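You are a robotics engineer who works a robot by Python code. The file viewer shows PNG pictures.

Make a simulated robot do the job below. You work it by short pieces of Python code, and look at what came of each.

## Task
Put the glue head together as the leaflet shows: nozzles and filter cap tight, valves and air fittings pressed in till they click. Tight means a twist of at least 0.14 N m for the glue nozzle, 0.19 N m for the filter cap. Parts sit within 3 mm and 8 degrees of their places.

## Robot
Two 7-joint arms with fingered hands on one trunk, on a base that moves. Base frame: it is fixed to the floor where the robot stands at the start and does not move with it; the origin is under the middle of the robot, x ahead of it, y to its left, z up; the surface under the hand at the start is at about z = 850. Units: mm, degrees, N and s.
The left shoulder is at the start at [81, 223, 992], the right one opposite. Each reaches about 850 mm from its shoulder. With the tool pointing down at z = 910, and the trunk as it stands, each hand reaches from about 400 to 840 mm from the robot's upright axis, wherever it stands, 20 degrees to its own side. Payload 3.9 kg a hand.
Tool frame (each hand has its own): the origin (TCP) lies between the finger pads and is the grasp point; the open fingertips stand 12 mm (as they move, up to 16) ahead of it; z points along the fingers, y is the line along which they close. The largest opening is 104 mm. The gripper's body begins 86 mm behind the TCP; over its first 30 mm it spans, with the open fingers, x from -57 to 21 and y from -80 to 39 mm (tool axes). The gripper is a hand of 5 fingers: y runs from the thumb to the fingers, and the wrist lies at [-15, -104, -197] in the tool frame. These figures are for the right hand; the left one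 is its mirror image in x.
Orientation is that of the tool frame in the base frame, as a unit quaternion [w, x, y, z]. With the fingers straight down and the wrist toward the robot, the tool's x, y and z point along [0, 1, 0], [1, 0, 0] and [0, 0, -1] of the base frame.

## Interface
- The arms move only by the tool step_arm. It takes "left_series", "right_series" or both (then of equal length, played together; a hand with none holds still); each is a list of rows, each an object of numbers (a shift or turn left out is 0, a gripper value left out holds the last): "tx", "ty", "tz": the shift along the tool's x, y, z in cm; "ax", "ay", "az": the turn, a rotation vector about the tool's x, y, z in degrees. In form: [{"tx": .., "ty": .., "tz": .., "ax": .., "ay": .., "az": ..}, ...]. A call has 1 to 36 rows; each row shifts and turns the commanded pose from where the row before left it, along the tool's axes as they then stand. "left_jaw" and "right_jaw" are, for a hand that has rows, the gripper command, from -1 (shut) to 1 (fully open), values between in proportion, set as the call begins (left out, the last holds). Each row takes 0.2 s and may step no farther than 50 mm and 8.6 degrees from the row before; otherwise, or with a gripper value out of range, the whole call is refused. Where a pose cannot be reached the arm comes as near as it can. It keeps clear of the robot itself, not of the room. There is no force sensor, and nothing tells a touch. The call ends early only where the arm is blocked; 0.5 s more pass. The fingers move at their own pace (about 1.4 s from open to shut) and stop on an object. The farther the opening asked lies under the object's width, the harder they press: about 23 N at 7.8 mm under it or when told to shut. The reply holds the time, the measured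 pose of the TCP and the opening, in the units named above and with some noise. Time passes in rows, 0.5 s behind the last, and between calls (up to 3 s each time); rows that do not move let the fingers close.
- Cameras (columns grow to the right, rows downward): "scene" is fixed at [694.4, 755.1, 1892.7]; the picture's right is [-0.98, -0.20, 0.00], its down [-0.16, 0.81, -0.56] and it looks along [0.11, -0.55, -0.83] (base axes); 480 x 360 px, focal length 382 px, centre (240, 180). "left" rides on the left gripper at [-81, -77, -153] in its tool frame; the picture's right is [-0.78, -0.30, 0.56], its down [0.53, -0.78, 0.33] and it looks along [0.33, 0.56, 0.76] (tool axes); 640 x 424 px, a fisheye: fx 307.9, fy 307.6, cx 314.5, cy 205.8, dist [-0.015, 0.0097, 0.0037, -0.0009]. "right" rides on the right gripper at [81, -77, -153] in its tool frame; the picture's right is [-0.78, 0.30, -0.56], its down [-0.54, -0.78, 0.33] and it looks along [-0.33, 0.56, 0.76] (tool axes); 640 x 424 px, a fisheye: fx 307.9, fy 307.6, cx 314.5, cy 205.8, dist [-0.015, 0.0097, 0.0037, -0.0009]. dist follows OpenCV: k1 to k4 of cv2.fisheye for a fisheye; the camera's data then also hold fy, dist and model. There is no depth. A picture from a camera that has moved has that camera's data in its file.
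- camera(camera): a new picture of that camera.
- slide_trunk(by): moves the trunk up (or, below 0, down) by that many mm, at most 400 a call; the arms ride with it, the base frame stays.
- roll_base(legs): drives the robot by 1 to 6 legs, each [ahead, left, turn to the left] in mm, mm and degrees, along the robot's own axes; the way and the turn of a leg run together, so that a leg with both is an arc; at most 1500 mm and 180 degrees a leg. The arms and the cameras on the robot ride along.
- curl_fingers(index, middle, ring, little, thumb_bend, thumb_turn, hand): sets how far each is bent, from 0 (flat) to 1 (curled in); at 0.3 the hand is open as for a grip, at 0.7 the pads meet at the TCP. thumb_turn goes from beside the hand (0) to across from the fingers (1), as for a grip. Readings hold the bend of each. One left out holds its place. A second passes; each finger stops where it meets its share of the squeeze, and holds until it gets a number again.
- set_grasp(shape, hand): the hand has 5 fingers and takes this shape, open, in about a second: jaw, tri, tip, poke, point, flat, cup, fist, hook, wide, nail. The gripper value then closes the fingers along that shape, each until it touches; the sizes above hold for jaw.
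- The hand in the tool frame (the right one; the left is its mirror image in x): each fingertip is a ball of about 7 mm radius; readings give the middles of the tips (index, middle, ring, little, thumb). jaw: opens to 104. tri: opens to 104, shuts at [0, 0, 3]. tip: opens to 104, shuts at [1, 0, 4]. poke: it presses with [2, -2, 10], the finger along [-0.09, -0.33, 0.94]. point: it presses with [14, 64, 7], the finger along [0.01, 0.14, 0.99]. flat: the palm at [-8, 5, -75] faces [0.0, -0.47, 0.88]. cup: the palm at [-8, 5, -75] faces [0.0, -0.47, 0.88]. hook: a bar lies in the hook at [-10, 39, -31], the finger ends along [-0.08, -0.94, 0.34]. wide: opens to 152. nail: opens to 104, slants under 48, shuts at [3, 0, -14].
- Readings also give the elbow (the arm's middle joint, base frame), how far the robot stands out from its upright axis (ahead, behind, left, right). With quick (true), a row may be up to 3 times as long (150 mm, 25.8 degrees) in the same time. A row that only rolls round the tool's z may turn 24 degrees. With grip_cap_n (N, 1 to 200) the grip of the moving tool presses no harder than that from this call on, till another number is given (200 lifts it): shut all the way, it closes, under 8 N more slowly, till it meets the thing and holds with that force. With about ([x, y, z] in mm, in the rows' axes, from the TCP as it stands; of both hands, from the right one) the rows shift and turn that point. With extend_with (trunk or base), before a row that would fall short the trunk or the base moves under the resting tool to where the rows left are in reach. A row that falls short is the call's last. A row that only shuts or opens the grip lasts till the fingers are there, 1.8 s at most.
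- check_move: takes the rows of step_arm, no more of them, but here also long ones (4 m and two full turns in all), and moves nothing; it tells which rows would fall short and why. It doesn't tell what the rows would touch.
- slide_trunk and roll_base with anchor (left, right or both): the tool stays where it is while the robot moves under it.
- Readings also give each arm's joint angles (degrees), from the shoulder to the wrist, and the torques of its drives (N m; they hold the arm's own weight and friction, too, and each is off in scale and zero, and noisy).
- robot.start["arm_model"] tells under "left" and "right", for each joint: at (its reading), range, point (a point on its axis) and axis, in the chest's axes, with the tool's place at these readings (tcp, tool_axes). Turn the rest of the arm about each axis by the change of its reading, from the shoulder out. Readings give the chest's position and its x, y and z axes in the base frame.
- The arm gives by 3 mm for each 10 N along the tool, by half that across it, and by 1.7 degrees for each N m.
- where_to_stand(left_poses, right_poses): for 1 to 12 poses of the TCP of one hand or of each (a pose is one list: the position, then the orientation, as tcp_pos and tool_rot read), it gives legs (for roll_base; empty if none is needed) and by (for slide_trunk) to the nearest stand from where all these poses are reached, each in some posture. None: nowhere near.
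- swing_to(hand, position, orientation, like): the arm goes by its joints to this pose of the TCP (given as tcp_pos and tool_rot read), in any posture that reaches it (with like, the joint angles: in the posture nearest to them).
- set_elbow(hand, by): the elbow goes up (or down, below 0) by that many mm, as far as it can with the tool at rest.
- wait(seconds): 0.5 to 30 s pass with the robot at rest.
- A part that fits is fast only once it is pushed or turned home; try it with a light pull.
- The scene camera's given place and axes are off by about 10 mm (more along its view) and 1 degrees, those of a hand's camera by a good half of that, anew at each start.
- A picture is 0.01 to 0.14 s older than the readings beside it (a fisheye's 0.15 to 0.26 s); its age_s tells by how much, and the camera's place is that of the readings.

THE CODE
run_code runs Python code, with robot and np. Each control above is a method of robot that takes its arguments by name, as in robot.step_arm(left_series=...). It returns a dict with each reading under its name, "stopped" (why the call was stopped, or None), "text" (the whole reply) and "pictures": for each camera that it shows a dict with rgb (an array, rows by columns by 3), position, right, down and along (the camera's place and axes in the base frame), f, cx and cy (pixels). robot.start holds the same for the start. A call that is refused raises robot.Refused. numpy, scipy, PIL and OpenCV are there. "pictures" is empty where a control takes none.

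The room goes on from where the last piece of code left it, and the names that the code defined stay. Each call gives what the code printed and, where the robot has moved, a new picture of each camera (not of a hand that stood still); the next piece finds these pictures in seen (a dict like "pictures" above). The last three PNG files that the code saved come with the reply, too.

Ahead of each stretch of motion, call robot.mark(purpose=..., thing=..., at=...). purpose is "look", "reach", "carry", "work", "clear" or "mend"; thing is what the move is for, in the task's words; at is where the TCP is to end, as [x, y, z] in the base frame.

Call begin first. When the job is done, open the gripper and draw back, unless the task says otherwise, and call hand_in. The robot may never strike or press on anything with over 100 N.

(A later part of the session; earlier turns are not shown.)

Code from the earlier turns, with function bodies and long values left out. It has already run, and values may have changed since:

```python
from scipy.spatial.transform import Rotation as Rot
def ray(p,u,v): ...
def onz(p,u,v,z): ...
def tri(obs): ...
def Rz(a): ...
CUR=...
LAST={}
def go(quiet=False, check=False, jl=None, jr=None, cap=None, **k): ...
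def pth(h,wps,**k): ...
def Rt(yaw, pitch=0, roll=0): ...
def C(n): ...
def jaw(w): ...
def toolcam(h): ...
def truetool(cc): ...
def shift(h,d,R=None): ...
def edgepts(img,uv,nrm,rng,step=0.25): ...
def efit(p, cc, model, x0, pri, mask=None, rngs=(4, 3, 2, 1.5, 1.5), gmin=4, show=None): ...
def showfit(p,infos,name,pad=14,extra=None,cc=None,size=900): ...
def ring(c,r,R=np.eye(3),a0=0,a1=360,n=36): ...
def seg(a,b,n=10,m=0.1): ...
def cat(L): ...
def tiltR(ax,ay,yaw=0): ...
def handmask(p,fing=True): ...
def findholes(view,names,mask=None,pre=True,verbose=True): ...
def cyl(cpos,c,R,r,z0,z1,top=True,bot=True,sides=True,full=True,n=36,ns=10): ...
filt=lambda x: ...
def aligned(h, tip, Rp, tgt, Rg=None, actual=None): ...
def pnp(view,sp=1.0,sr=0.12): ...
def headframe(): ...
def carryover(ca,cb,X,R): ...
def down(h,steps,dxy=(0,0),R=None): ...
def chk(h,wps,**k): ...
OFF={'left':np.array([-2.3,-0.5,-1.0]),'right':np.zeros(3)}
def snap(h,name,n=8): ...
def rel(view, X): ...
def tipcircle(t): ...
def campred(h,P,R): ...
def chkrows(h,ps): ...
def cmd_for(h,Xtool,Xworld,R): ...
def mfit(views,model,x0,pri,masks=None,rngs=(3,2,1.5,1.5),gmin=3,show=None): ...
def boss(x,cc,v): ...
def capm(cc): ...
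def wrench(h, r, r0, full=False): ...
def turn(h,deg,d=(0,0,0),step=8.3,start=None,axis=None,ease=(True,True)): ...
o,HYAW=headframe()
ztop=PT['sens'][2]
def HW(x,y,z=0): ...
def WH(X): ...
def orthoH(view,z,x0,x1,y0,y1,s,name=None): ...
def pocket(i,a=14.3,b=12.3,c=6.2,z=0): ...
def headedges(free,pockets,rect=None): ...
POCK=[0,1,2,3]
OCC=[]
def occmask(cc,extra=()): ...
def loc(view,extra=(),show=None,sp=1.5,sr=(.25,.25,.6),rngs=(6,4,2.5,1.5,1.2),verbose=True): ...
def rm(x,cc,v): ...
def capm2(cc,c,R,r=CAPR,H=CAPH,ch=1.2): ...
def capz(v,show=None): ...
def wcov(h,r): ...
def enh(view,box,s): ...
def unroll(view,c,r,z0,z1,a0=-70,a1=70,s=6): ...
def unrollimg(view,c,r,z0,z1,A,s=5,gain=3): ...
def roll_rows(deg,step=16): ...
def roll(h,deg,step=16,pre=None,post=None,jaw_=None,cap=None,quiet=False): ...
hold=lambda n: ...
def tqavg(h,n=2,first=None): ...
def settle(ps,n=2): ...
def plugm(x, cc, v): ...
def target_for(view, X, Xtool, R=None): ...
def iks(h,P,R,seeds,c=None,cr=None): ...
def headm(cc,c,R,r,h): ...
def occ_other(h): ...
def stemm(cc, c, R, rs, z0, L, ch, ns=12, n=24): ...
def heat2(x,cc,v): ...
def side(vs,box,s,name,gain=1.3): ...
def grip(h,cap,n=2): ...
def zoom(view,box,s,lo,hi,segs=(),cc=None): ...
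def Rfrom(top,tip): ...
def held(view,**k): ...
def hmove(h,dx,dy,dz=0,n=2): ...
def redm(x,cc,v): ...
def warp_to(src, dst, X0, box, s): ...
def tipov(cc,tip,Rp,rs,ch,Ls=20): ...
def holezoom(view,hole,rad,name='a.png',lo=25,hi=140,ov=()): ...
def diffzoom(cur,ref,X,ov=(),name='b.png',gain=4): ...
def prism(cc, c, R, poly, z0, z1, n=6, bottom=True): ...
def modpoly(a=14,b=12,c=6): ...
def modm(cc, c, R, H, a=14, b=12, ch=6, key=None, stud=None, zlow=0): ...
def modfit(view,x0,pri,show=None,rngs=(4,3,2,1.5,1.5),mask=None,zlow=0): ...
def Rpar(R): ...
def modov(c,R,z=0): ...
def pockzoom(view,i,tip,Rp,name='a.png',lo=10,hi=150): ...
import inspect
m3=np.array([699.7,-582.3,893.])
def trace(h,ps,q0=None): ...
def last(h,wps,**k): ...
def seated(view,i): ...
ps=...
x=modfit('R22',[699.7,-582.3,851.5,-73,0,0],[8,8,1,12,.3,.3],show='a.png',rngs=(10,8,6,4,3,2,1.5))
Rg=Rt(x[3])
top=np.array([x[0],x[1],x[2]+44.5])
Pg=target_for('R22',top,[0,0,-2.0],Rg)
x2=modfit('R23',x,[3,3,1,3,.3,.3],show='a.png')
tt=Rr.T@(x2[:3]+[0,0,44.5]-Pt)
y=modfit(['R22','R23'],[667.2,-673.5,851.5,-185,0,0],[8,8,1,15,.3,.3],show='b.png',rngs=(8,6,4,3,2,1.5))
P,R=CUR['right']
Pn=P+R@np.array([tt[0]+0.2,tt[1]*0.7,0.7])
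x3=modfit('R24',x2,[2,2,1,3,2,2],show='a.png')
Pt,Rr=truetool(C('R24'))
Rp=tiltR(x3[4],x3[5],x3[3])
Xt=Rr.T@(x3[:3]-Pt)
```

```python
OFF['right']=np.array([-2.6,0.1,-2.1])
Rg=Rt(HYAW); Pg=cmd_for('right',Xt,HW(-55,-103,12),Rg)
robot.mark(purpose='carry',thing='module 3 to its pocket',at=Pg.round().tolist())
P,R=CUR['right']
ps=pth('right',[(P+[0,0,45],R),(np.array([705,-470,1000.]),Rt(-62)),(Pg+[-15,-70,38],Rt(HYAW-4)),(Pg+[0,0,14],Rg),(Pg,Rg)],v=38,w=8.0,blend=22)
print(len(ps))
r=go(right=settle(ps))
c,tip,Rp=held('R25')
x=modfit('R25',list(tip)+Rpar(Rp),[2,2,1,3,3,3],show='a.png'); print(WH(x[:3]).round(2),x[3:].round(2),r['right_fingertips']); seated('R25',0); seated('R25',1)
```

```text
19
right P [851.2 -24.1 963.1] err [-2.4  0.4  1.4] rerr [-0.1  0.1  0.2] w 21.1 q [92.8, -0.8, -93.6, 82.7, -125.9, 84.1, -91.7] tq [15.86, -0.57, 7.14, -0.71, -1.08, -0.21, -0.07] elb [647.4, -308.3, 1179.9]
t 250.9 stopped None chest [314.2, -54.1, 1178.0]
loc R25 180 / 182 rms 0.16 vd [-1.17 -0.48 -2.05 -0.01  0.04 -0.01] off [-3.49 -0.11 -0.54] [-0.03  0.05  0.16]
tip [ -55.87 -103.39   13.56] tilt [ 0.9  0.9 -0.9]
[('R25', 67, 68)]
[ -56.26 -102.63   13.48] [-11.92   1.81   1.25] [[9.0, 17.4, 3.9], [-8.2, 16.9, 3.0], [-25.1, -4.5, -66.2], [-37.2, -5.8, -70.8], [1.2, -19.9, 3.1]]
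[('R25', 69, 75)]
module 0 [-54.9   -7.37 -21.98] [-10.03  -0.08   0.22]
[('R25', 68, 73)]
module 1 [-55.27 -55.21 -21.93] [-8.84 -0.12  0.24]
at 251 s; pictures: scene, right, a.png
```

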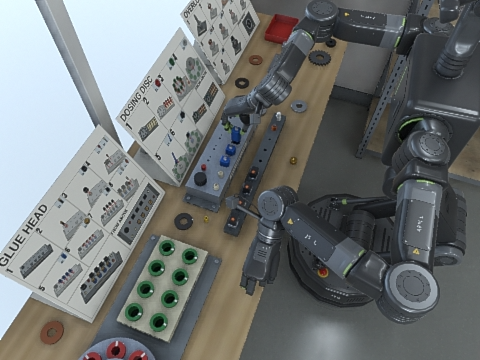

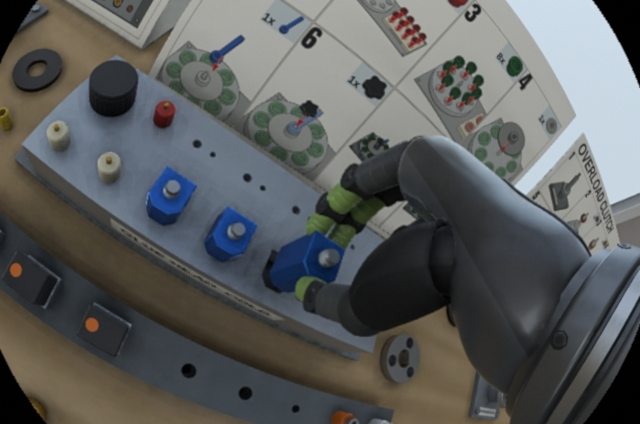

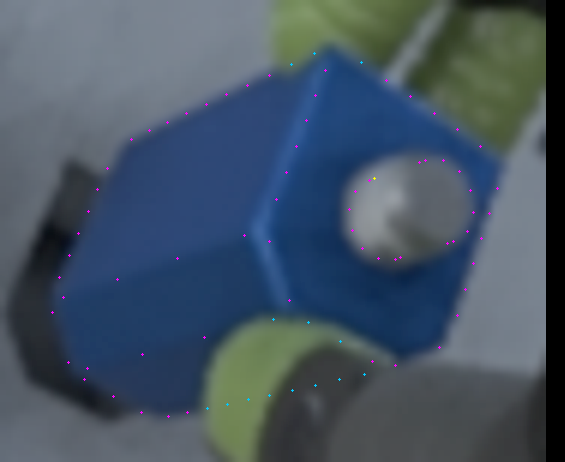

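```python
tip=x[:3].copy(); Rp=tiltR(x[4]-0.1,x[5]-0.6,x[3]-0.5); HOLD=(C('R25'),tip,Rp)
Pa=truetool(C('R25'))[0]
Pn,Rn=aligned('right',tip,Rp,HW(-55.3,-103,2.8),Rz(HYAW),Pa)
r=go(right=settle(pth('right',[(Pn,Rn)],n=4)))
c,tip,Rp=held('R26')
pockzoom('R26',2,tip,Rp)
```

```text
right P [851.1 -24.2 953. ] err [-2.9 -0.5  2. ] rerr [-0.2  0.1  0. ] w 21.1 q [92.3, -1.4, -95.4, 82.6, -127.3, 83.3, -92.7] tq [14.54, -0.96, 8.01, -0.66, -1.14, -0.15, 0.03] elb [649.3, -304.9, 1175.2]
t 252.2 stopped None chest [314.2, -54.0, 1178.0]
loc R26 176 / 179 rms 0.19 vd [-0.01 -0.64 -1.71  0.11  0.22 -0.04] off [-3.52 -1.34 -0.72] [-0.03  0.16 -0.03]
tip [ -55.19 -104.23    2.62] tilt [-0.   0.1 -0.2]
at 252 s; pictures: scene, right, a.png
```

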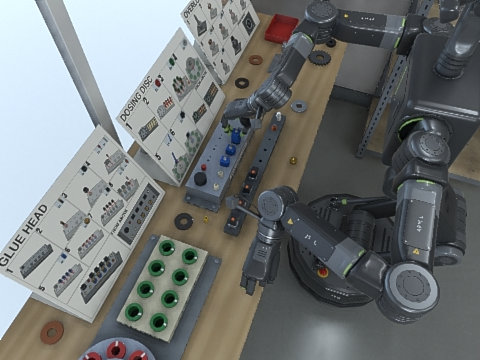

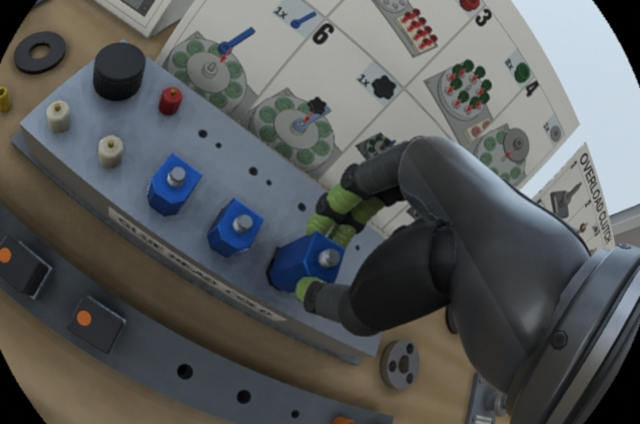

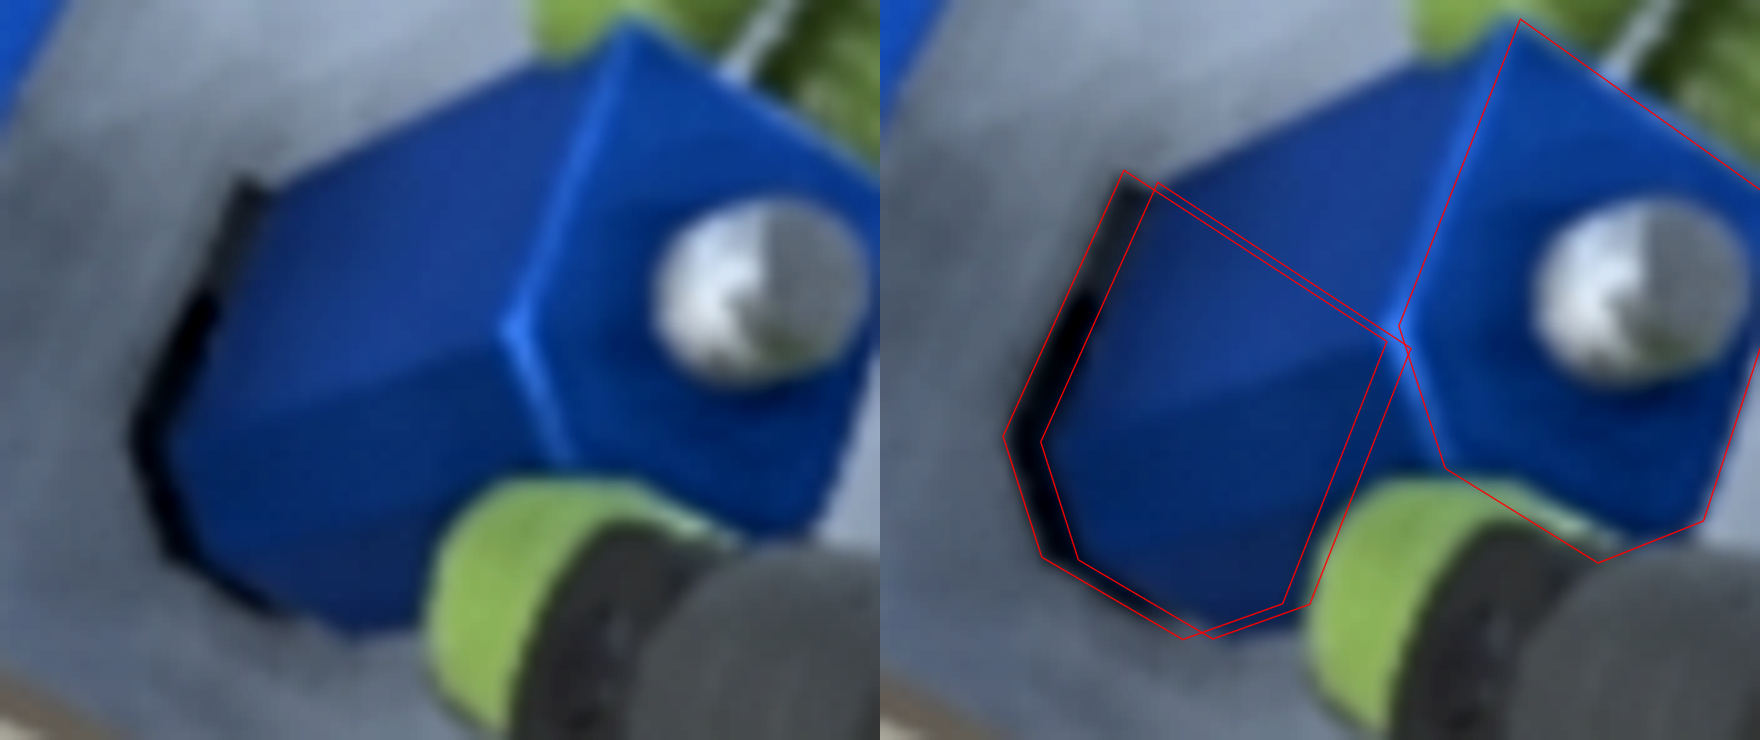

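```python
r=go(right=hmove('right',0.2,1.35,-1.0))
c,tip,Rp=held('R27')
pockzoom('R27',2,tip,Rp)
```

```text
right P [851.3 -23.9 951.3] err [-3.2 -1.5  1.3] rerr [-0.2  0.1  0. ] w 21.1 q [92.2, -1.5, -95.5, 82.5, -127.4, 83.2, -92.6] tq [15.38, -1.19, 7.58, -0.18, -1.08, -0.09, 0.01] elb [647.6, -306.3, 1173.5]
t 252.9 stopped None chest [314.2, -54.0, 1178.0]
loc R27 175 / 176 rms 0.19 vd [-0.86 -0.46 -2.15  0.14  0.11  0.08] off [-3.91 -2.13 -1.33] [-0.05  0.18 -0.03]
tip [ -55.24 -103.74    1.  ] tilt [-0.   0.1 -0.2]
at 253 s; pictures: scene, a.png
```

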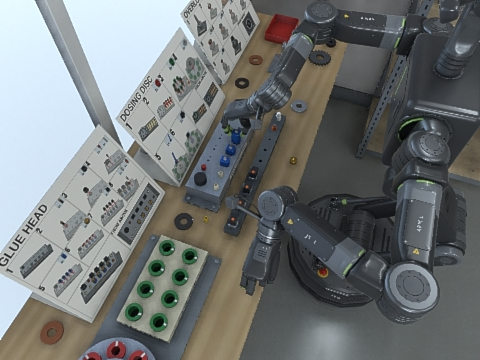

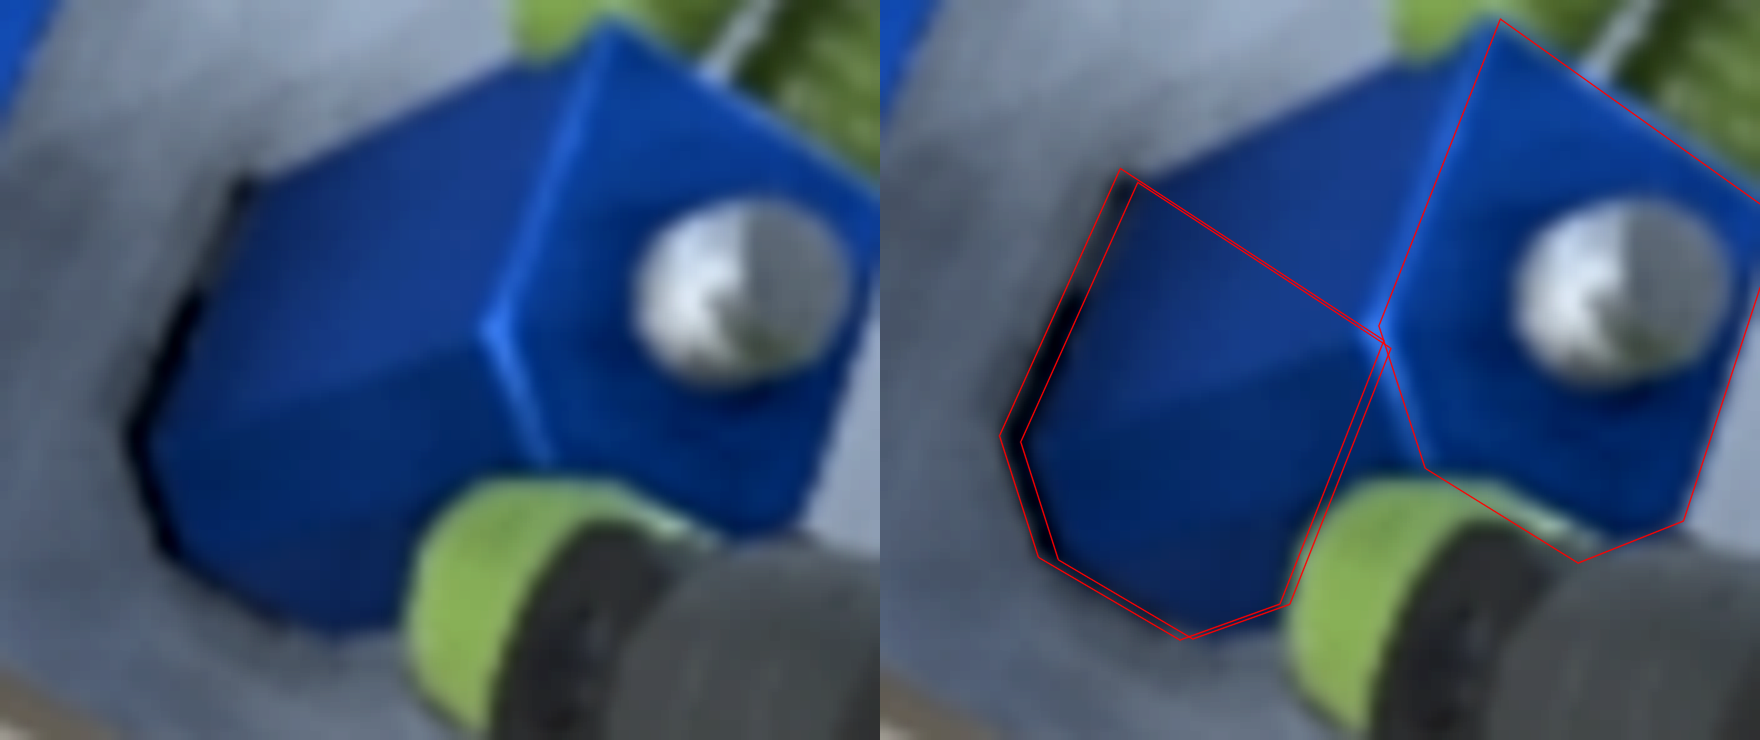

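```python
r0=LAST['r']; d=Rz(HYAW)@np.array([0.3,0.8,0])
r=go(right=settle(down('right',[0,0.7,1.2,1.4,1.4,1.5],dxy=d[:2])))
print(wrench('right',r,r0))
c,tip,Rp=held('R28'); pockzoom('R28',2,tip,Rp)
```

```text
right P [852.9 -22.3 945.7] err [-2.  -0.6  1.9] rerr [-0.2  0.1 -0.1] w 21.1 q [89.2, -1.8, -93.3, 81.5, -130.4, 84.4, -94.0] tq [15.51, -2.25, 7.54, -0.25, -1.07, -0.31, 0.06] elb [644.2, -304.0, 1161.7]
t 254.6 stopped None chest [314.7, -54.3, 1180.7]
[-0.74 -1.91  0.54  0.17 -0.03  0.11]
loc R28 176 / 180 rms 0.16 vd [-0.92 -0.8  -2.43  0.27 -0.05  0.05] off [-2.9  -1.26 -0.9 ] [-0.05  0.13 -0.06]
tip [ -54.07 -101.9    -4.76] tilt [-0.   0.1 -0.2]
at 255 s; pictures: scene, right, a.png
```

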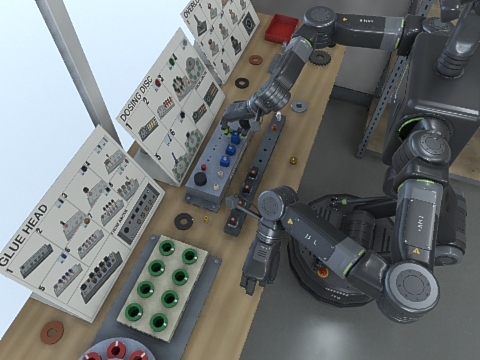

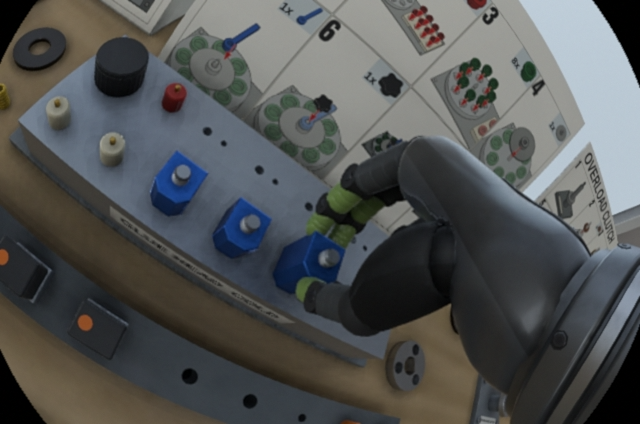

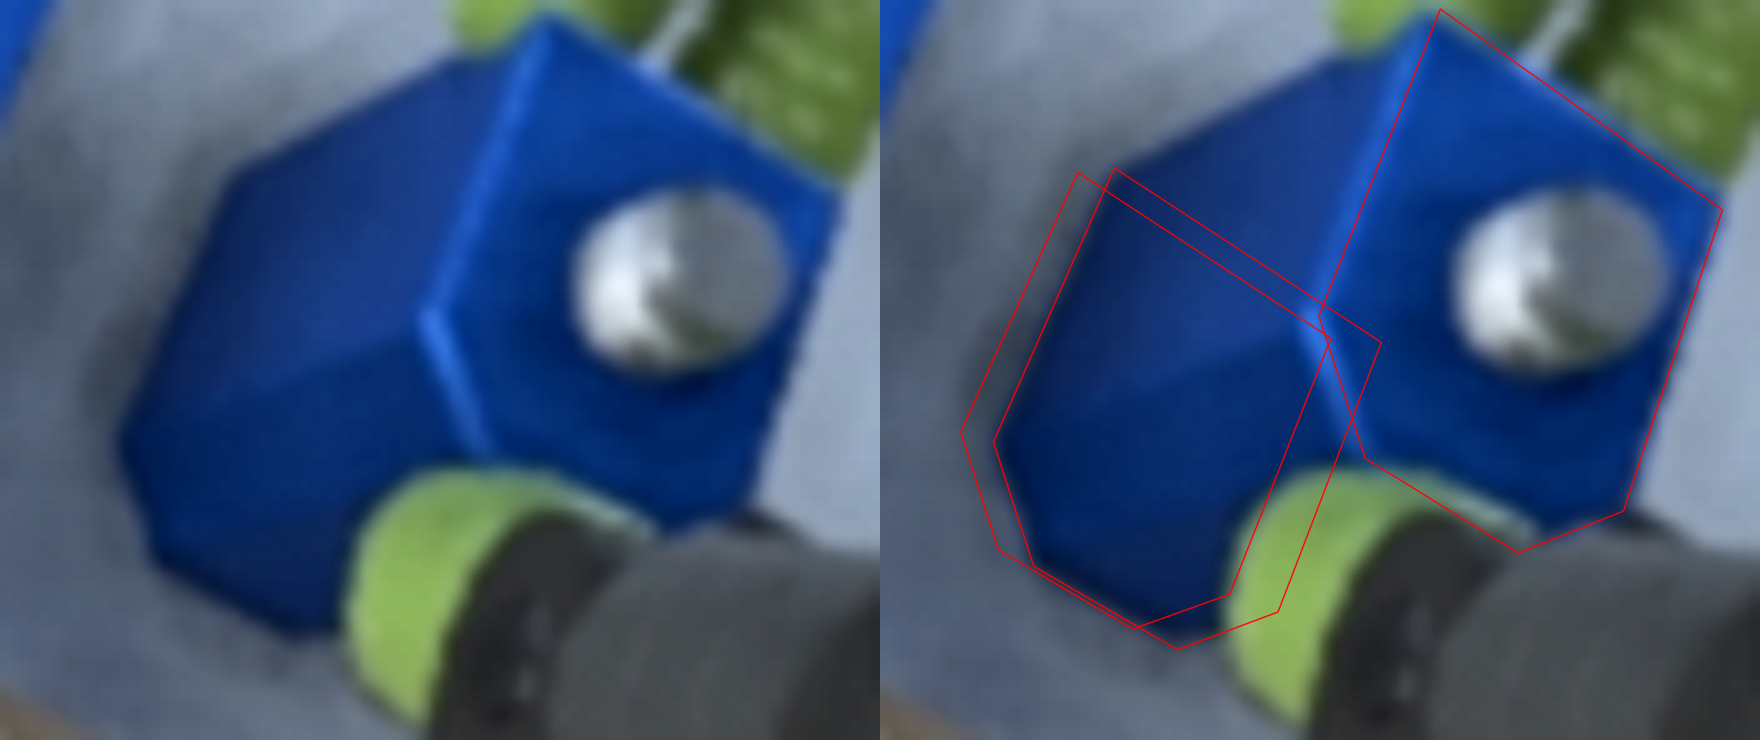

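```python
d=Rz(HYAW)@np.array([-0.7,-0.7,0])
r=go(right=settle(down('right',[2,3,3,3,2.5],dxy=d[:2]),1),quiet=True)
w=wrench('right',r,r0); print(w)
c,tip,Rp=held('R29')
if w[2]<5 and WH(tip)[2]<-16:
    robot.mark(purpose='work',thing='press module 3 home',at=(CUR['right'][0]-[0,0,4]).round().tolist())
    rem=WH(tip)[2]+22.5+3.0
    r=go(right=settle(down('right',[rem/4]*4))); print(wrench('right',r,r0))
    c,tip,Rp=held('R30'); seated('R30',1); seated('R30',2); pockzoom('R30',2,tip,Rp)
```

```text
[-0.18 -2.02  1.04  0.17  0.12  0.04]
loc R29 162 / 162 rms 0.15 vd [-0.75 -0.3  -0.53  0.04  0.02  0.15] off [-2.72 -1.14  0.63] [-0.11  0.05 -0.1 ]
tip [ -54.55 -102.49  -16.73] tilt [-0.1 -0.  -0.3]
right P [852.4 -23.5 926.9] err [-1.7 -1.2  5.4] rerr [-0.2 -0.1 -0.2] w 21.0 q [87.2, -1.9, -94.1, 81.1, -132.5, 83.5, -93.5] tq [12.11, -3.27, 5.61, 0.22, -0.14, -0.69, -0.01] elb [647.7, -305.6, 1150.2]
t 257.2 stopped None chest [312.9, -55.1, 1179.1]
[-0.55 -3.88  7.54  0.18 -0.08  0.03]
loc R30 156 / 159 rms 0.14 vd [-0.98 -0.87 -2.07  0.08 -0.01  0.07] off [-2.1  -1.7   2.64] [-0.03 -0.19 -0.16]
tip [ -53.67 -102.83  -23.49] tilt [ 0.  -0.2 -0.3]
[('R30', 65, 74)]
module 1 [-55.33 -55.09 -21.53] [-9.75  0.04  0.19]
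[('R30', 45, 49)]
module 2 [ -54.91 -102.43  -20.67] [-9.72 -0.64  0.39]
at 257 s; pictures: scene, right, a.png
```

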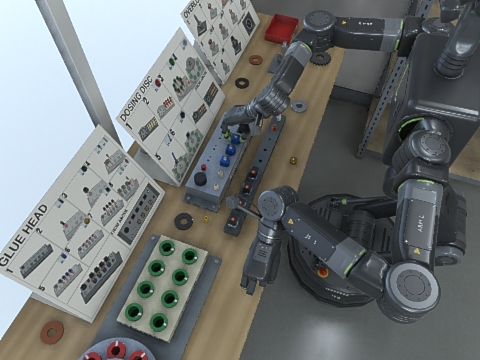

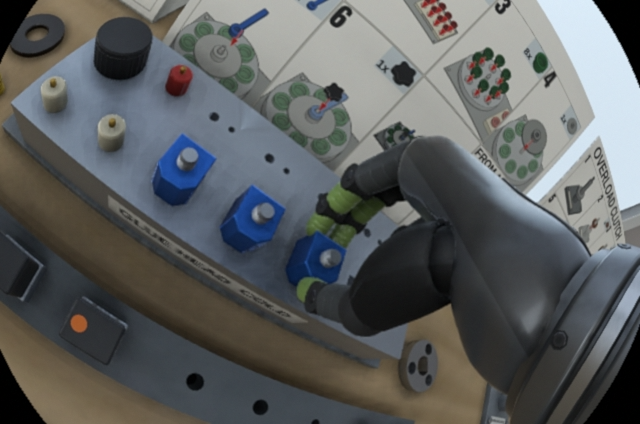

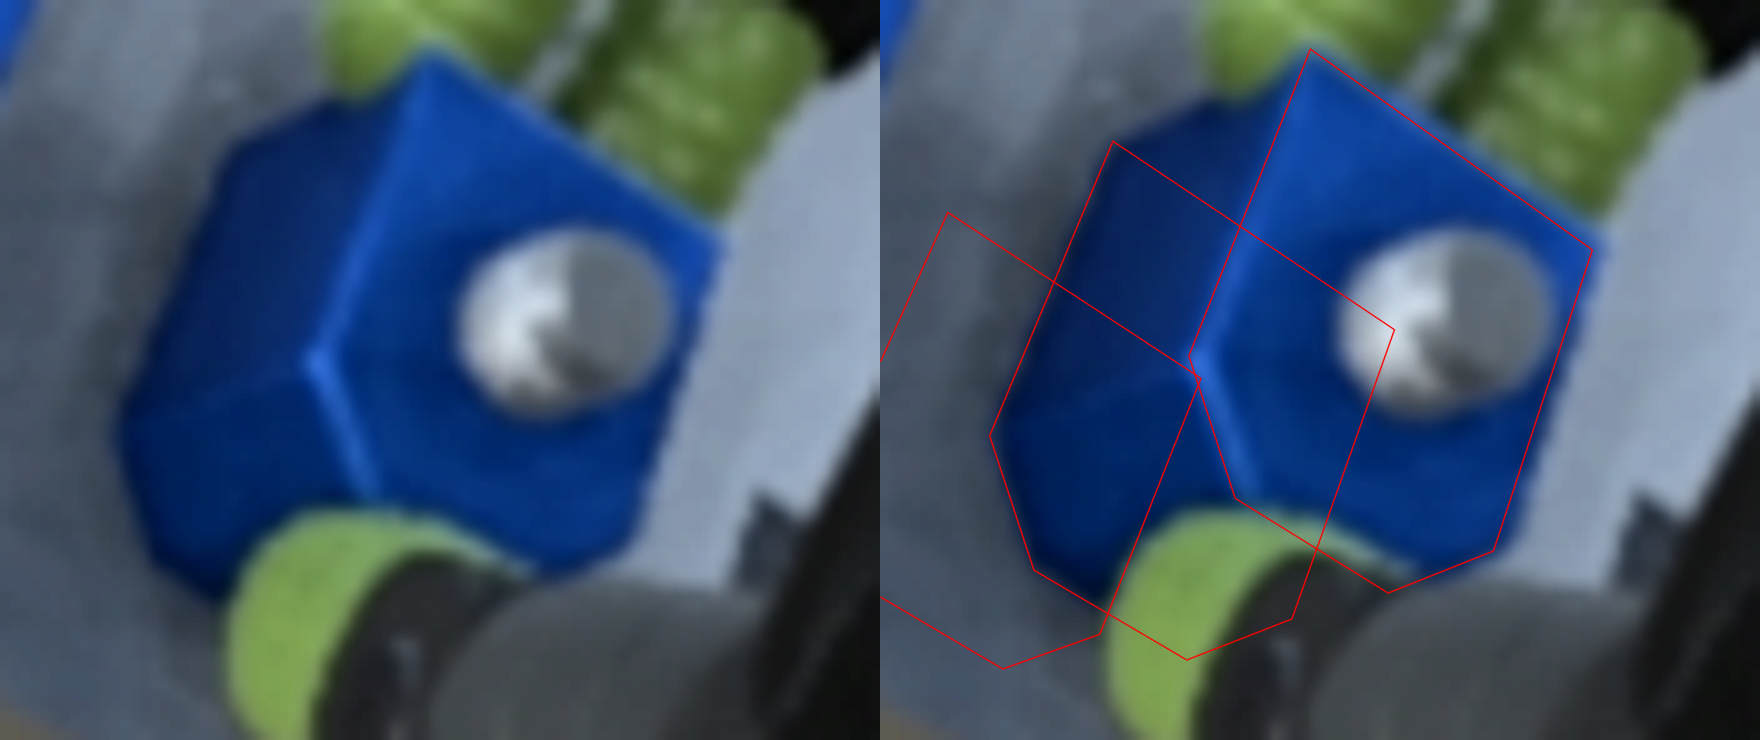

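```python
POCK.remove(2); OCC.append((HW(-55,-103),18,ztop,ztop+33))
robot.mark(purpose='clear',thing='module 3',at=[853,-23,975])
P,R=CUR['right']
go(right=[(P+[0,0,2.5],R),(P+[0,0,4.5],R),(P+[0,0,5],R)],jr=jaw(46),quiet=True)
m4=np.array([668.7,-674.6,893.])
robot.mark(purpose='reach',thing='module 4',at=[669,-675,945])
P,R=CUR['right']
ps=pth('right',[(P+[0,0,32],R),(P+[-15,-40,60],Rt(-22)),(np.array([700,-520,995.]),Rt(-125)),(m4+[0,5,78],Rt(-168)),(m4+[0,0,50],Rt(-178))],v=42,w=8.2,blend=20)
print(len(ps)); t=chkrows('right',ps).split('right fingertips')[0]; print(t)
if t.startswith('every'):
    r=go(right=settle(ps))
    snap('right','R31')
    x=modfit('R31',[668.7,-674.6,851.5,-178,0,0],[8,8,1,12,.3,.3],show='a.png',rngs=(10,8,6,4,3,2,1.5)); print(x.round(2))
```

```text
23
every row is in reach

right P [ 669.1 -675.6  946.8] err [ 0.4 -1.   3.8] rerr [-0.5  0.3  0.1] w 45.8 q [105.0, 51.3, -126.6, 50.2, -77.9, 110.9, -18.2] tq [12.84, -3.84, 4.79, -2.4, -0.45, 0.53, -0.05] elb [493.5, -560.8, 1211.5]
t 264.0 stopped None chest [312.9, -58.0, 1176.9]
[('R31', 76, 81)]
[ 665.37 -673.96  851.39 -178.08   -0.26   -0.07]
at 264 s; pictures: scene, right, a.png
```

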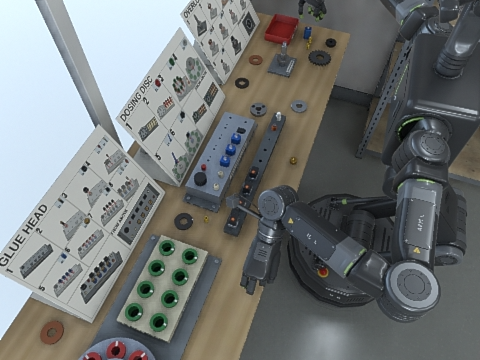

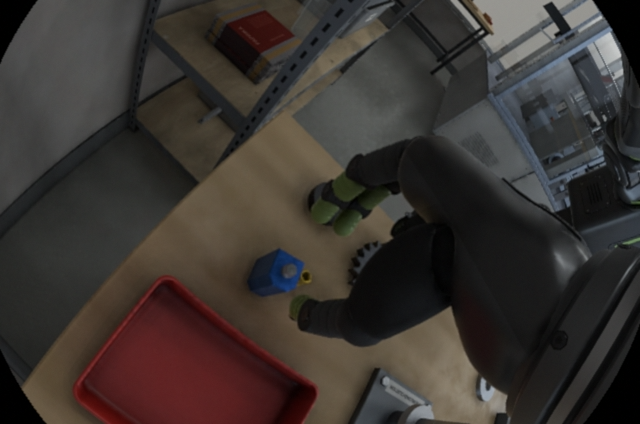

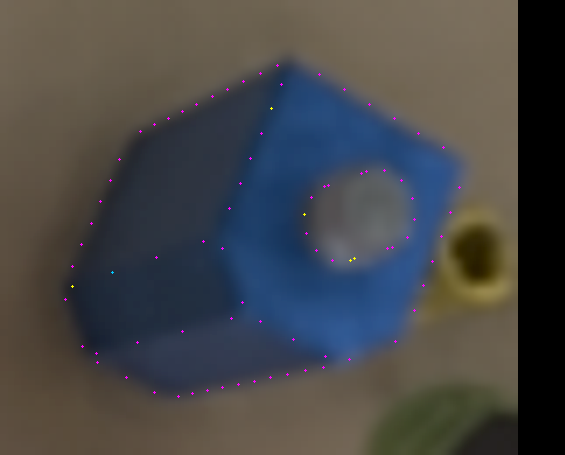

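```python
cc=C('R31')
print('bin rim',[onz(cc,uv,890).round() for uv in [(172,279),(240,335),(316,388)]],'spring',onz(cc,(306,277),873).round())
Rg=Rt(x[3]); top=np.array([x[0],x[1],x[2]+44.5])
Pg=target_for('R31',top,[0.3,0,-2.4],Rg); print(Pg,CUR['right'][0])
robot.mark(purpose='reach',thing='module 4',at=Pg.round().tolist())
if min(onz(cc,uv,890)[0] for uv in [(172,279),(240,335)])>705:
    r=go(right=settle(pth('right',[(Pg+[0,0,25],Rg),(Pg,Rg)],v=14,blend=8)))
    snap('right','R32'); 
    x2=modfit('R32',x,[3,3,1,3,.3,.3],show='a.png'); print(x2.round(2))
    Pt,Rr=truetool(C('R32')); tt=Rr.T@(x2[:3]+[0,0,44.5]-Pt); print('top in tool',tt.round(2), 'yaw',np.degrees(np.arctan2(Rr[1,1],Rr[0,1])))
```

```text
Traceback (most recent call last):
  File "code125", line 2, in <module>
    print('bin rim',[onz(cc,uv,890).round() for uv in [(172,279),(240,335),(316,388)]],'spring',onz(cc,(306,277),873).round())
                     ~~~^^^^^^^^^^^
TypeError: onz() missing 1 required positional argument: 'z'
at 264 s; pictures: none, as the robot has not moved
```

```python
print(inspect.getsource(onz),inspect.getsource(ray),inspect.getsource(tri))
print('bin rim',[onz(cc,*uv,890).round() for uv in [(172,279),(240,335),(316,388)]],'spring',onz(cc,306,277,873).round())
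Rg=Rt(x[3]); top=np.array([x[0],x[1],x[2]+44.5])
Pg=target_for('R31',top,[0.3,0,-2.4],Rg); print(Pg,CUR['right'][0])
robot.mark(purpose='reach',thing='module 4',at=Pg.round().tolist())
if min(onz(cc,*uv,890)[0] for uv in [(172,279),(240,335)])>710:
    r=go(right=settle(pth('right',[(Pg+[0,0,25],Rg),(Pg,Rg)],v=14,blend=8)))
    snap('right','R32'); 
    x2=modfit('R32',x,[3,3,1,3,.3,.3],show='a.png'); print(x2.round(2))
    Pt,Rr=truetool(C('R32')); tt=Rr.T@(x2[:3]+[0,0,44.5]-Pt); print('top in tool',tt.round(2), 'yaw',np.degrees(np.arctan2(Rr[1,1],Rr[0,1])))
```

```text
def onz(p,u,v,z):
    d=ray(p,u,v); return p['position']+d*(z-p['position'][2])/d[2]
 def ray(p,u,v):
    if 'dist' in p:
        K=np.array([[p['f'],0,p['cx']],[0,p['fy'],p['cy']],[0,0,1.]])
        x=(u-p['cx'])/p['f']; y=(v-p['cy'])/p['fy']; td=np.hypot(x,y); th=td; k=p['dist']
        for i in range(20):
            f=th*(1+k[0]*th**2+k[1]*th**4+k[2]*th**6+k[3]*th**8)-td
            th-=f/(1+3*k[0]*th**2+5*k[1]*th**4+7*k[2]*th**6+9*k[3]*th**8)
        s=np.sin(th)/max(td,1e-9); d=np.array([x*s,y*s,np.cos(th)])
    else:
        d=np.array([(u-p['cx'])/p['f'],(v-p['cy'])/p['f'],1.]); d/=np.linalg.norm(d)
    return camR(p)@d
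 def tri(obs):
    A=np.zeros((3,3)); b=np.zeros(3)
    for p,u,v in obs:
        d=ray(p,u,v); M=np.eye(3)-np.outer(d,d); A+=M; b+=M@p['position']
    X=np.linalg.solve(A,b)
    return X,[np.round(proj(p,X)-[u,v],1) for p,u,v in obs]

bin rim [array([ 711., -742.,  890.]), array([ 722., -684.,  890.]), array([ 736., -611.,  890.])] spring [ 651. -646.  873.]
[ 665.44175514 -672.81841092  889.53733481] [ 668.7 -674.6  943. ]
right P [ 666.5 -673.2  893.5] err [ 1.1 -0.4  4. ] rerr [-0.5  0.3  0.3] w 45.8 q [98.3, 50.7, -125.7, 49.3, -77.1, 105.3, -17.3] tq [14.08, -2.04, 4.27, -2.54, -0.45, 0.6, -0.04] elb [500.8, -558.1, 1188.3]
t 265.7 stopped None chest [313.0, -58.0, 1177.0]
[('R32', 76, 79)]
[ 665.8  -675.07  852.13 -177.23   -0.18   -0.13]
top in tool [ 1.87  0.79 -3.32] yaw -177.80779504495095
at 266 s; pictures: scene, right, a.png
```

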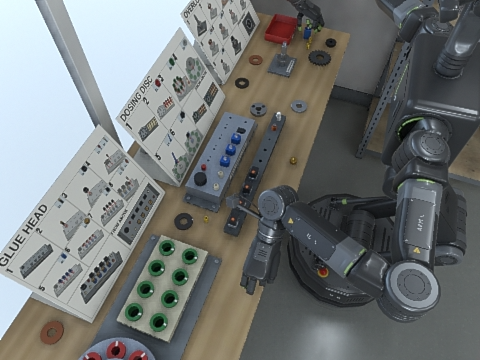

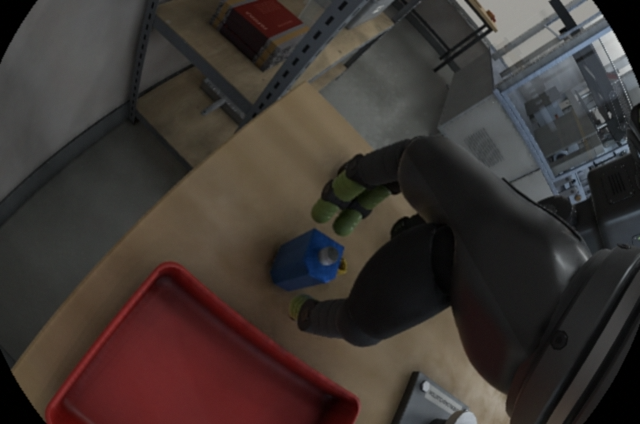

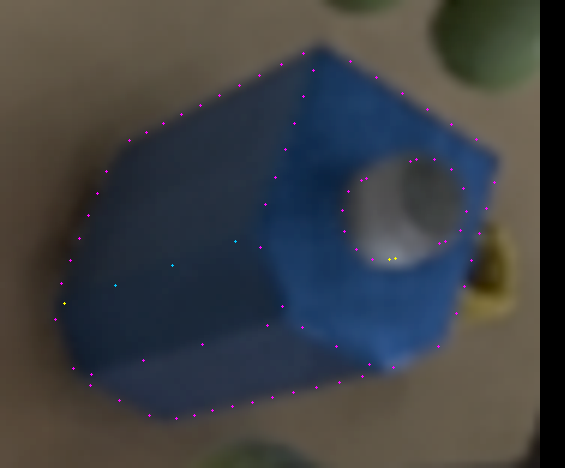

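```python
P,R=CUR['right']; Pn=P+R@np.array([tt[0],tt[1]*0.7,-0.3])
r=go(right=settle([(Pn,R)],1),quiet=True)
r=grip('right',16); snap('right','R33')
x3=modfit('R33',x2,[2,2,1,3,2,2],show='b.png'); print(x3.round(2))
Pt,Rr=truetool(C('R33')); Rp=tiltR(x3[4],x3[5],x3[3]); Xt=Rr.T@(x3[:3]-Pt); rot=Rot.from_matrix(Rr.T@Rp@Rt(0)).as_rotvec(degrees=True); print('bottom in tool',Xt.round(2),'rot',rot.round(2))
HOLD=(C('R33'),x3[:3].copy(),Rp)
if np.abs(rot).max()<4 and r['right_width']>19:
    OFF['right']=np.array([-3.0,-0.6,-0.8])
    Rg=Rt(HYAW); Pg=cmd_for('right',Xt,HW(-55,-151,12),Rg)
    robot.mark(purpose='carry',thing='module 4 to its pocket',at=Pg.round().tolist())
    P,R=CUR['right']
    ps=pth('right',[(P+[0,0,45],R),(np.array([690,-520,1000.]),Rt(-128)),(Pg+[-15,-55,38],Rt(HYAW-14)),(Pg+[0,0,14],Rg),(Pg,Rg)],v=38,w=8.2,blend=22)
    print(len(ps))
    r=go(right=settle(ps))
    c,tip,Rp=held('R34')
    x=modfit('R34',list(tip)+Rpar(Rp),[2,2,1,3,3,3],show='a.png'); print(WH(x[:3]).round(2),x[3:].round(2),r['right_fingertips']); seated('R34',1); seated('R34',2)
```

```text
tips [9.5, 16.1, 4.6] [-9.3, 18.4, 4.6] [0.9, -20.7, 2.3] w 21.5 (array([-2.08, -0.6 ]), 20.32, 3.83)
[('R33', 61, 64)]
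[ 665.39 -674.87  851.86 -174.16    0.14   -1.05]
bottom in tool [-0.97 -1.21 41.31] rot [ 1.29 -0.45 -3.64]
24
right P [846.1 -71.1 961.4] err [-0.8 -1.   2.5] rerr [-0.1  0.1  0.1] w 21.3 q [106.3, 4.2, -110.6, 90.5, -114.5, 70.6, -83.6] tq [15.22, 0.66, 7.73, -2.37, -0.88, -0.07, -0.05] elb [633.4, -336.8, 1254.1]
t 274.5 stopped None chest [314.2, -55.0, 1179.6]
loc R34 204 / 204 rms 0.18 vd [-2.23  0.93 -2.61  0.05  0.06  0.05] off [-2.89 -0.04 -0.65] [-0.02  0.02 -0.02]
tip [ -55.01 -150.44   12.15] tilt [-0.5  1.3  3.6]
[('R34', 59, 64)]
[ -55.14 -150.22   11.13] [-7.86  0.28  2.36] [[9.5, 16.1, 4.6], [-8.5, 16.9, 3.3], [-25.0, -4.0, -66.5], [-36.9, -6.3, -70.4], [0.9, -20.7, 2.3]]
[('R34', 69, 73)]
module 1 [-55.05 -54.88 -21.83] [-11.5   -0.09   0.18]
[('R34', 68, 74)]
module 2 [ -55.38 -103.25  -21.5 ] [-7.97 -0.18  0.27]
at 275 s; pictures: scene, right, b.png, a.png
```

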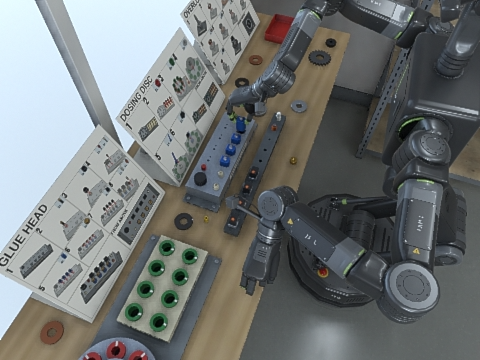

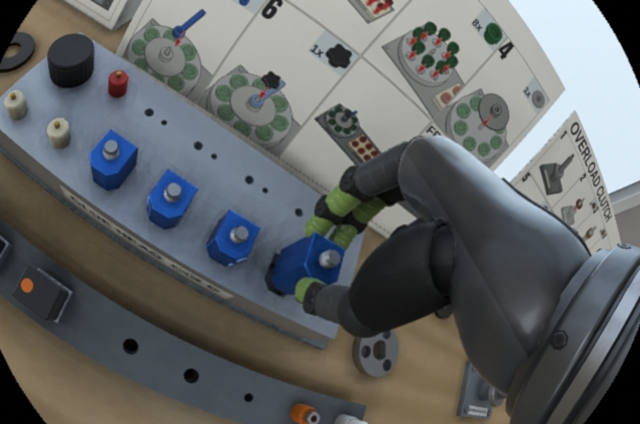

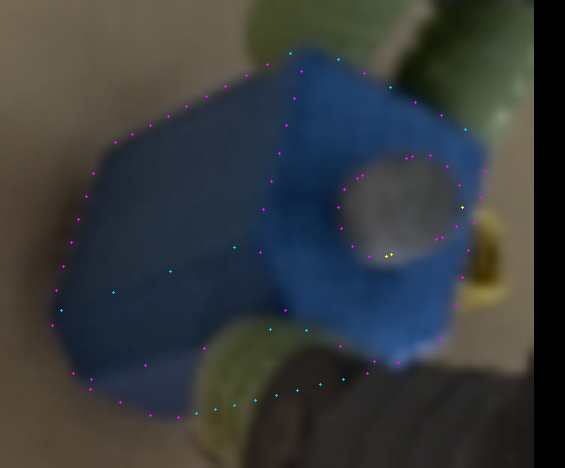

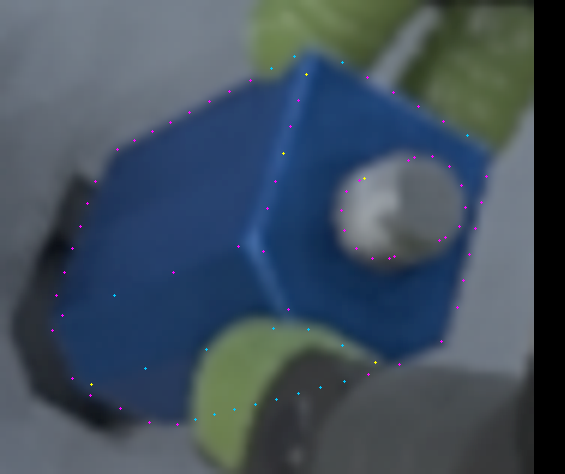

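```python
x=modfit('R34',list(tip)+Rpar(Rp),[2,2,.4,3,3,3]); print(WH(x[:3]).round(2),x[3:].round(2))
tip=x[:3].copy(); Rp=tiltR(x[4]-0.1,x[5]-0.6,x[3]-0.3); HOLD=(C('R34'),tip,Rp)
Pa=truetool(C('R34'))[0]
Pn,Rn=aligned('right',tip,Rp,HW(-55.2,-150.9,2.4),Rz(HYAW),Pa)
r=go(right=settle(pth('right',[(Pn,Rn)],n=4)))
c,tip,Rp=held('R35')
pockzoom('R35',3,tip,Rp)
```

```text
[('R34', 57, 64)]
[ -55.37 -150.02   11.79] [-7.8  -0.02  2.24]
right P [844.4 -72.1 951. ] err [-1.4 -1.   1.4] rerr [-0.3  0.3  0.2] w 21.3 q [105.6, 3.4, -111.8, 91.1, -116.8, 71.8, -79.4] tq [15.07, 1.0, 7.29, -1.91, -1.0, -0.08, -0.03] elb [635.2, -333.7, 1246.1]
t 275.8 stopped None chest [314.2, -55.0, 1179.6]
loc R35 193 / 193 rms 0.19 vd [-0.45  0.73 -0.86  0.04  0.1   0.01] off [-2.53 -0.06  0.16] [-0.38  0.41  0.17]
tip [ -55.08 -151.18    3.22] tilt [-0.4  0.3  0.2]
at 276 s; pictures: scene, right, a.png
```

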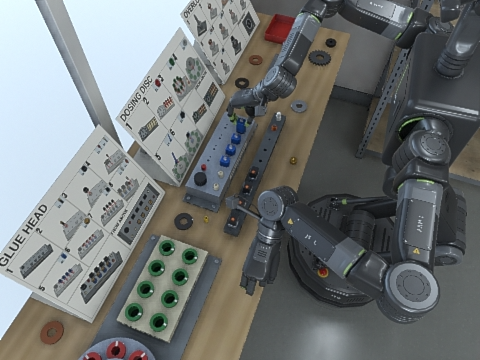

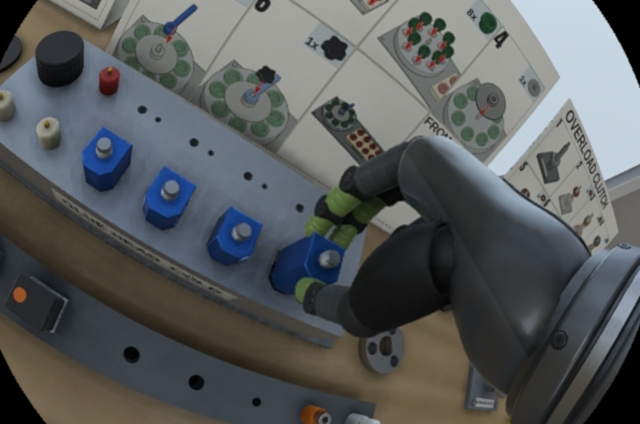

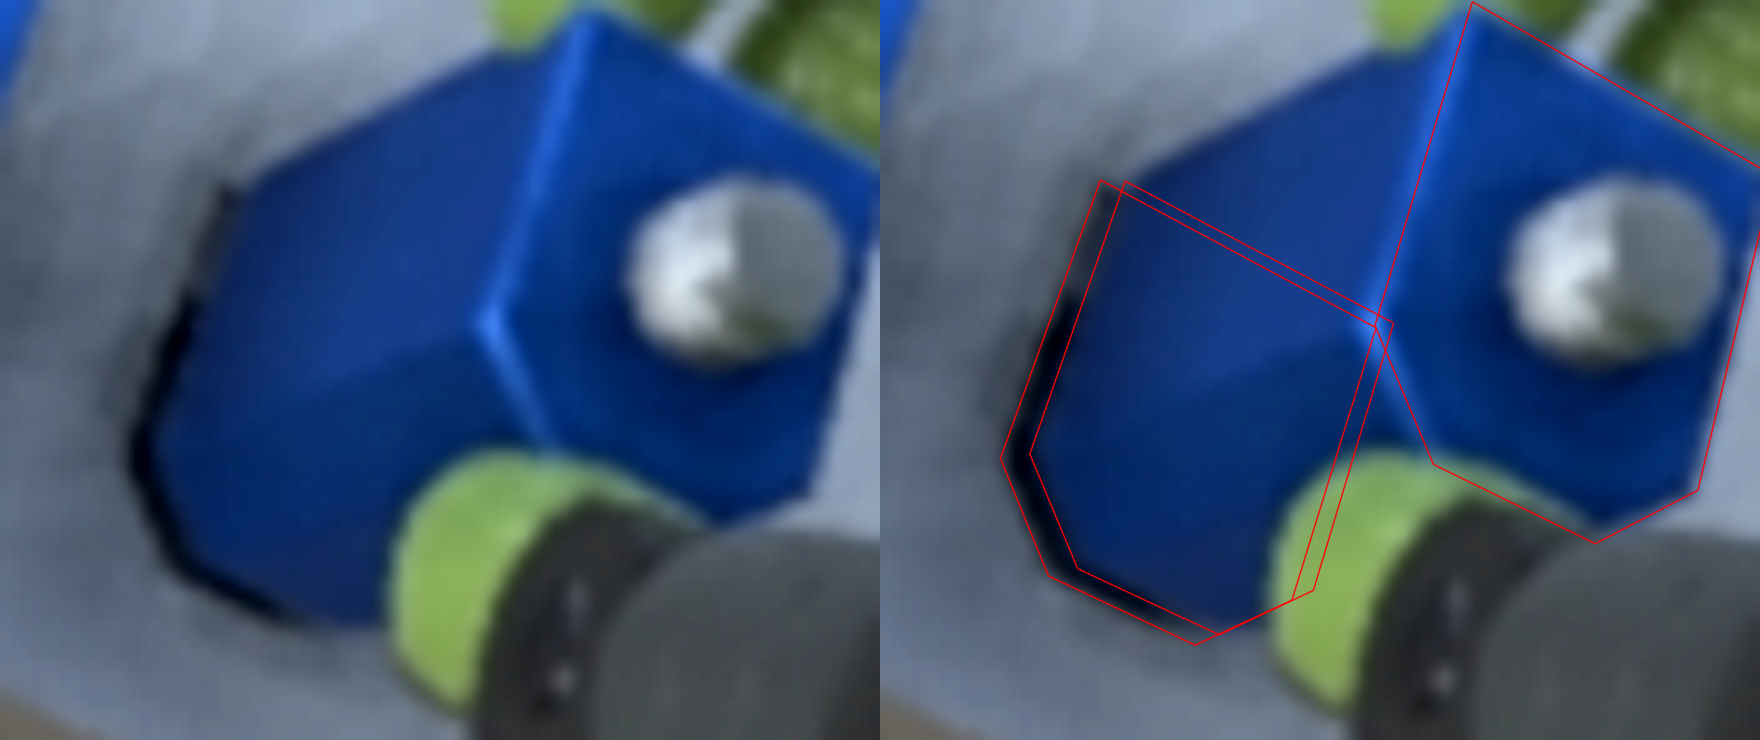

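```python
r0=LAST['r']
r=go(right=settle(down('right',[1.3,1.5,1.5,1.7,2]),1),quiet=True)
w=wrench('right',r,r0); print(w)
c,tip,Rp=held('R36'); pockzoom('R36',3,tip,Rp,'b.png')
if w[2]<3 and WH(tip)[2]<-3.5:
    e=np.array([-55,-151])-WH(tip)[:2]; d=Rz(HYAW)@np.r_[0.6*e,0]
    r=go(right=settle(down('right',[2,3,3,3,2],dxy=d[:2]),1),quiet=True)
    w=wrench('right',r,r0); print(w)
    c,tip,Rp=held('R37')
    if w[2]<5 and WH(tip)[2]<-15:
        robot.mark(purpose='work',thing='press module 4 home',at=(CUR['right'][0]-[0,0,4]).round().tolist())
        rem=WH(tip)[2]+22.5+2.8
        r=go(right=settle(down('right',[rem/4]*4))); print(wrench('right',r,r0))
        c,tip,Rp=held('R38'); seated('R38',2); seated('R38',3); pockzoom('R38',3,tip,Rp)
```

```text
[-0.33 -0.63  1.36  0.33  0.09  0.23]
loc R36 190 / 190 rms 0.17 vd [ 0.91  0.11 -0.67  0.01  0.25 -0.05] off [-2.34 -1.25  0.98] [-0.36  0.53  0.13]
tip [ -54.76 -152.31   -3.96] tilt [-0.4  0.4  0.1]
[-0.59 -1.06  1.42  0.16  0.15  0.2 ]
loc R37 177 / 181 rms 0.16 vd [-1.11 -0.67 -0.56  0.08  0.04 -0.05] off [-2.53 -1.13  1.88] [-0.34  0.38  0.16]
tip [ -55.01 -151.41  -16.06] tilt [-0.4  0.3  0.2]
right P [845.  -71.1 925.8] err [-0.8 -0.8  6.5] rerr [-0.3  0.1  0.2] w 21.4 q [103.0, 2.5, -113.5, 90.2, -119.6, 70.5, -77.5] tq [11.47, 0.06, 5.29, -1.74, -0.25, -0.18, -0.16] elb [639.3, -330.4, 1231.7]
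t 279.9 stopped None chest [313.3, -55.2, 1180.9]
[-1.58 -1.14  7.34  0.23 -0.28  0.07]
loc R38 176 / 176 rms 0.17 vd [-1.25 -0.14 -0.9   0.02  0.06 -0.15] off [-2.52 -1.06  5.06] [-0.27  0.15  0.02]
tip [ -54.85 -151.25  -22.12] tilt [-0.3  0.1  0. ]
[('R38', 68, 75)]
module 2 [ -54.89 -102.82  -21.57] [-9.63  0.25  0.05]
[('R38', 47, 49)]
module 3 [ -55.18 -150.6   -20.26] [-10.49  -0.46   0.1 ]
at 280 s; pictures: scene, right, b.png, a.png
```

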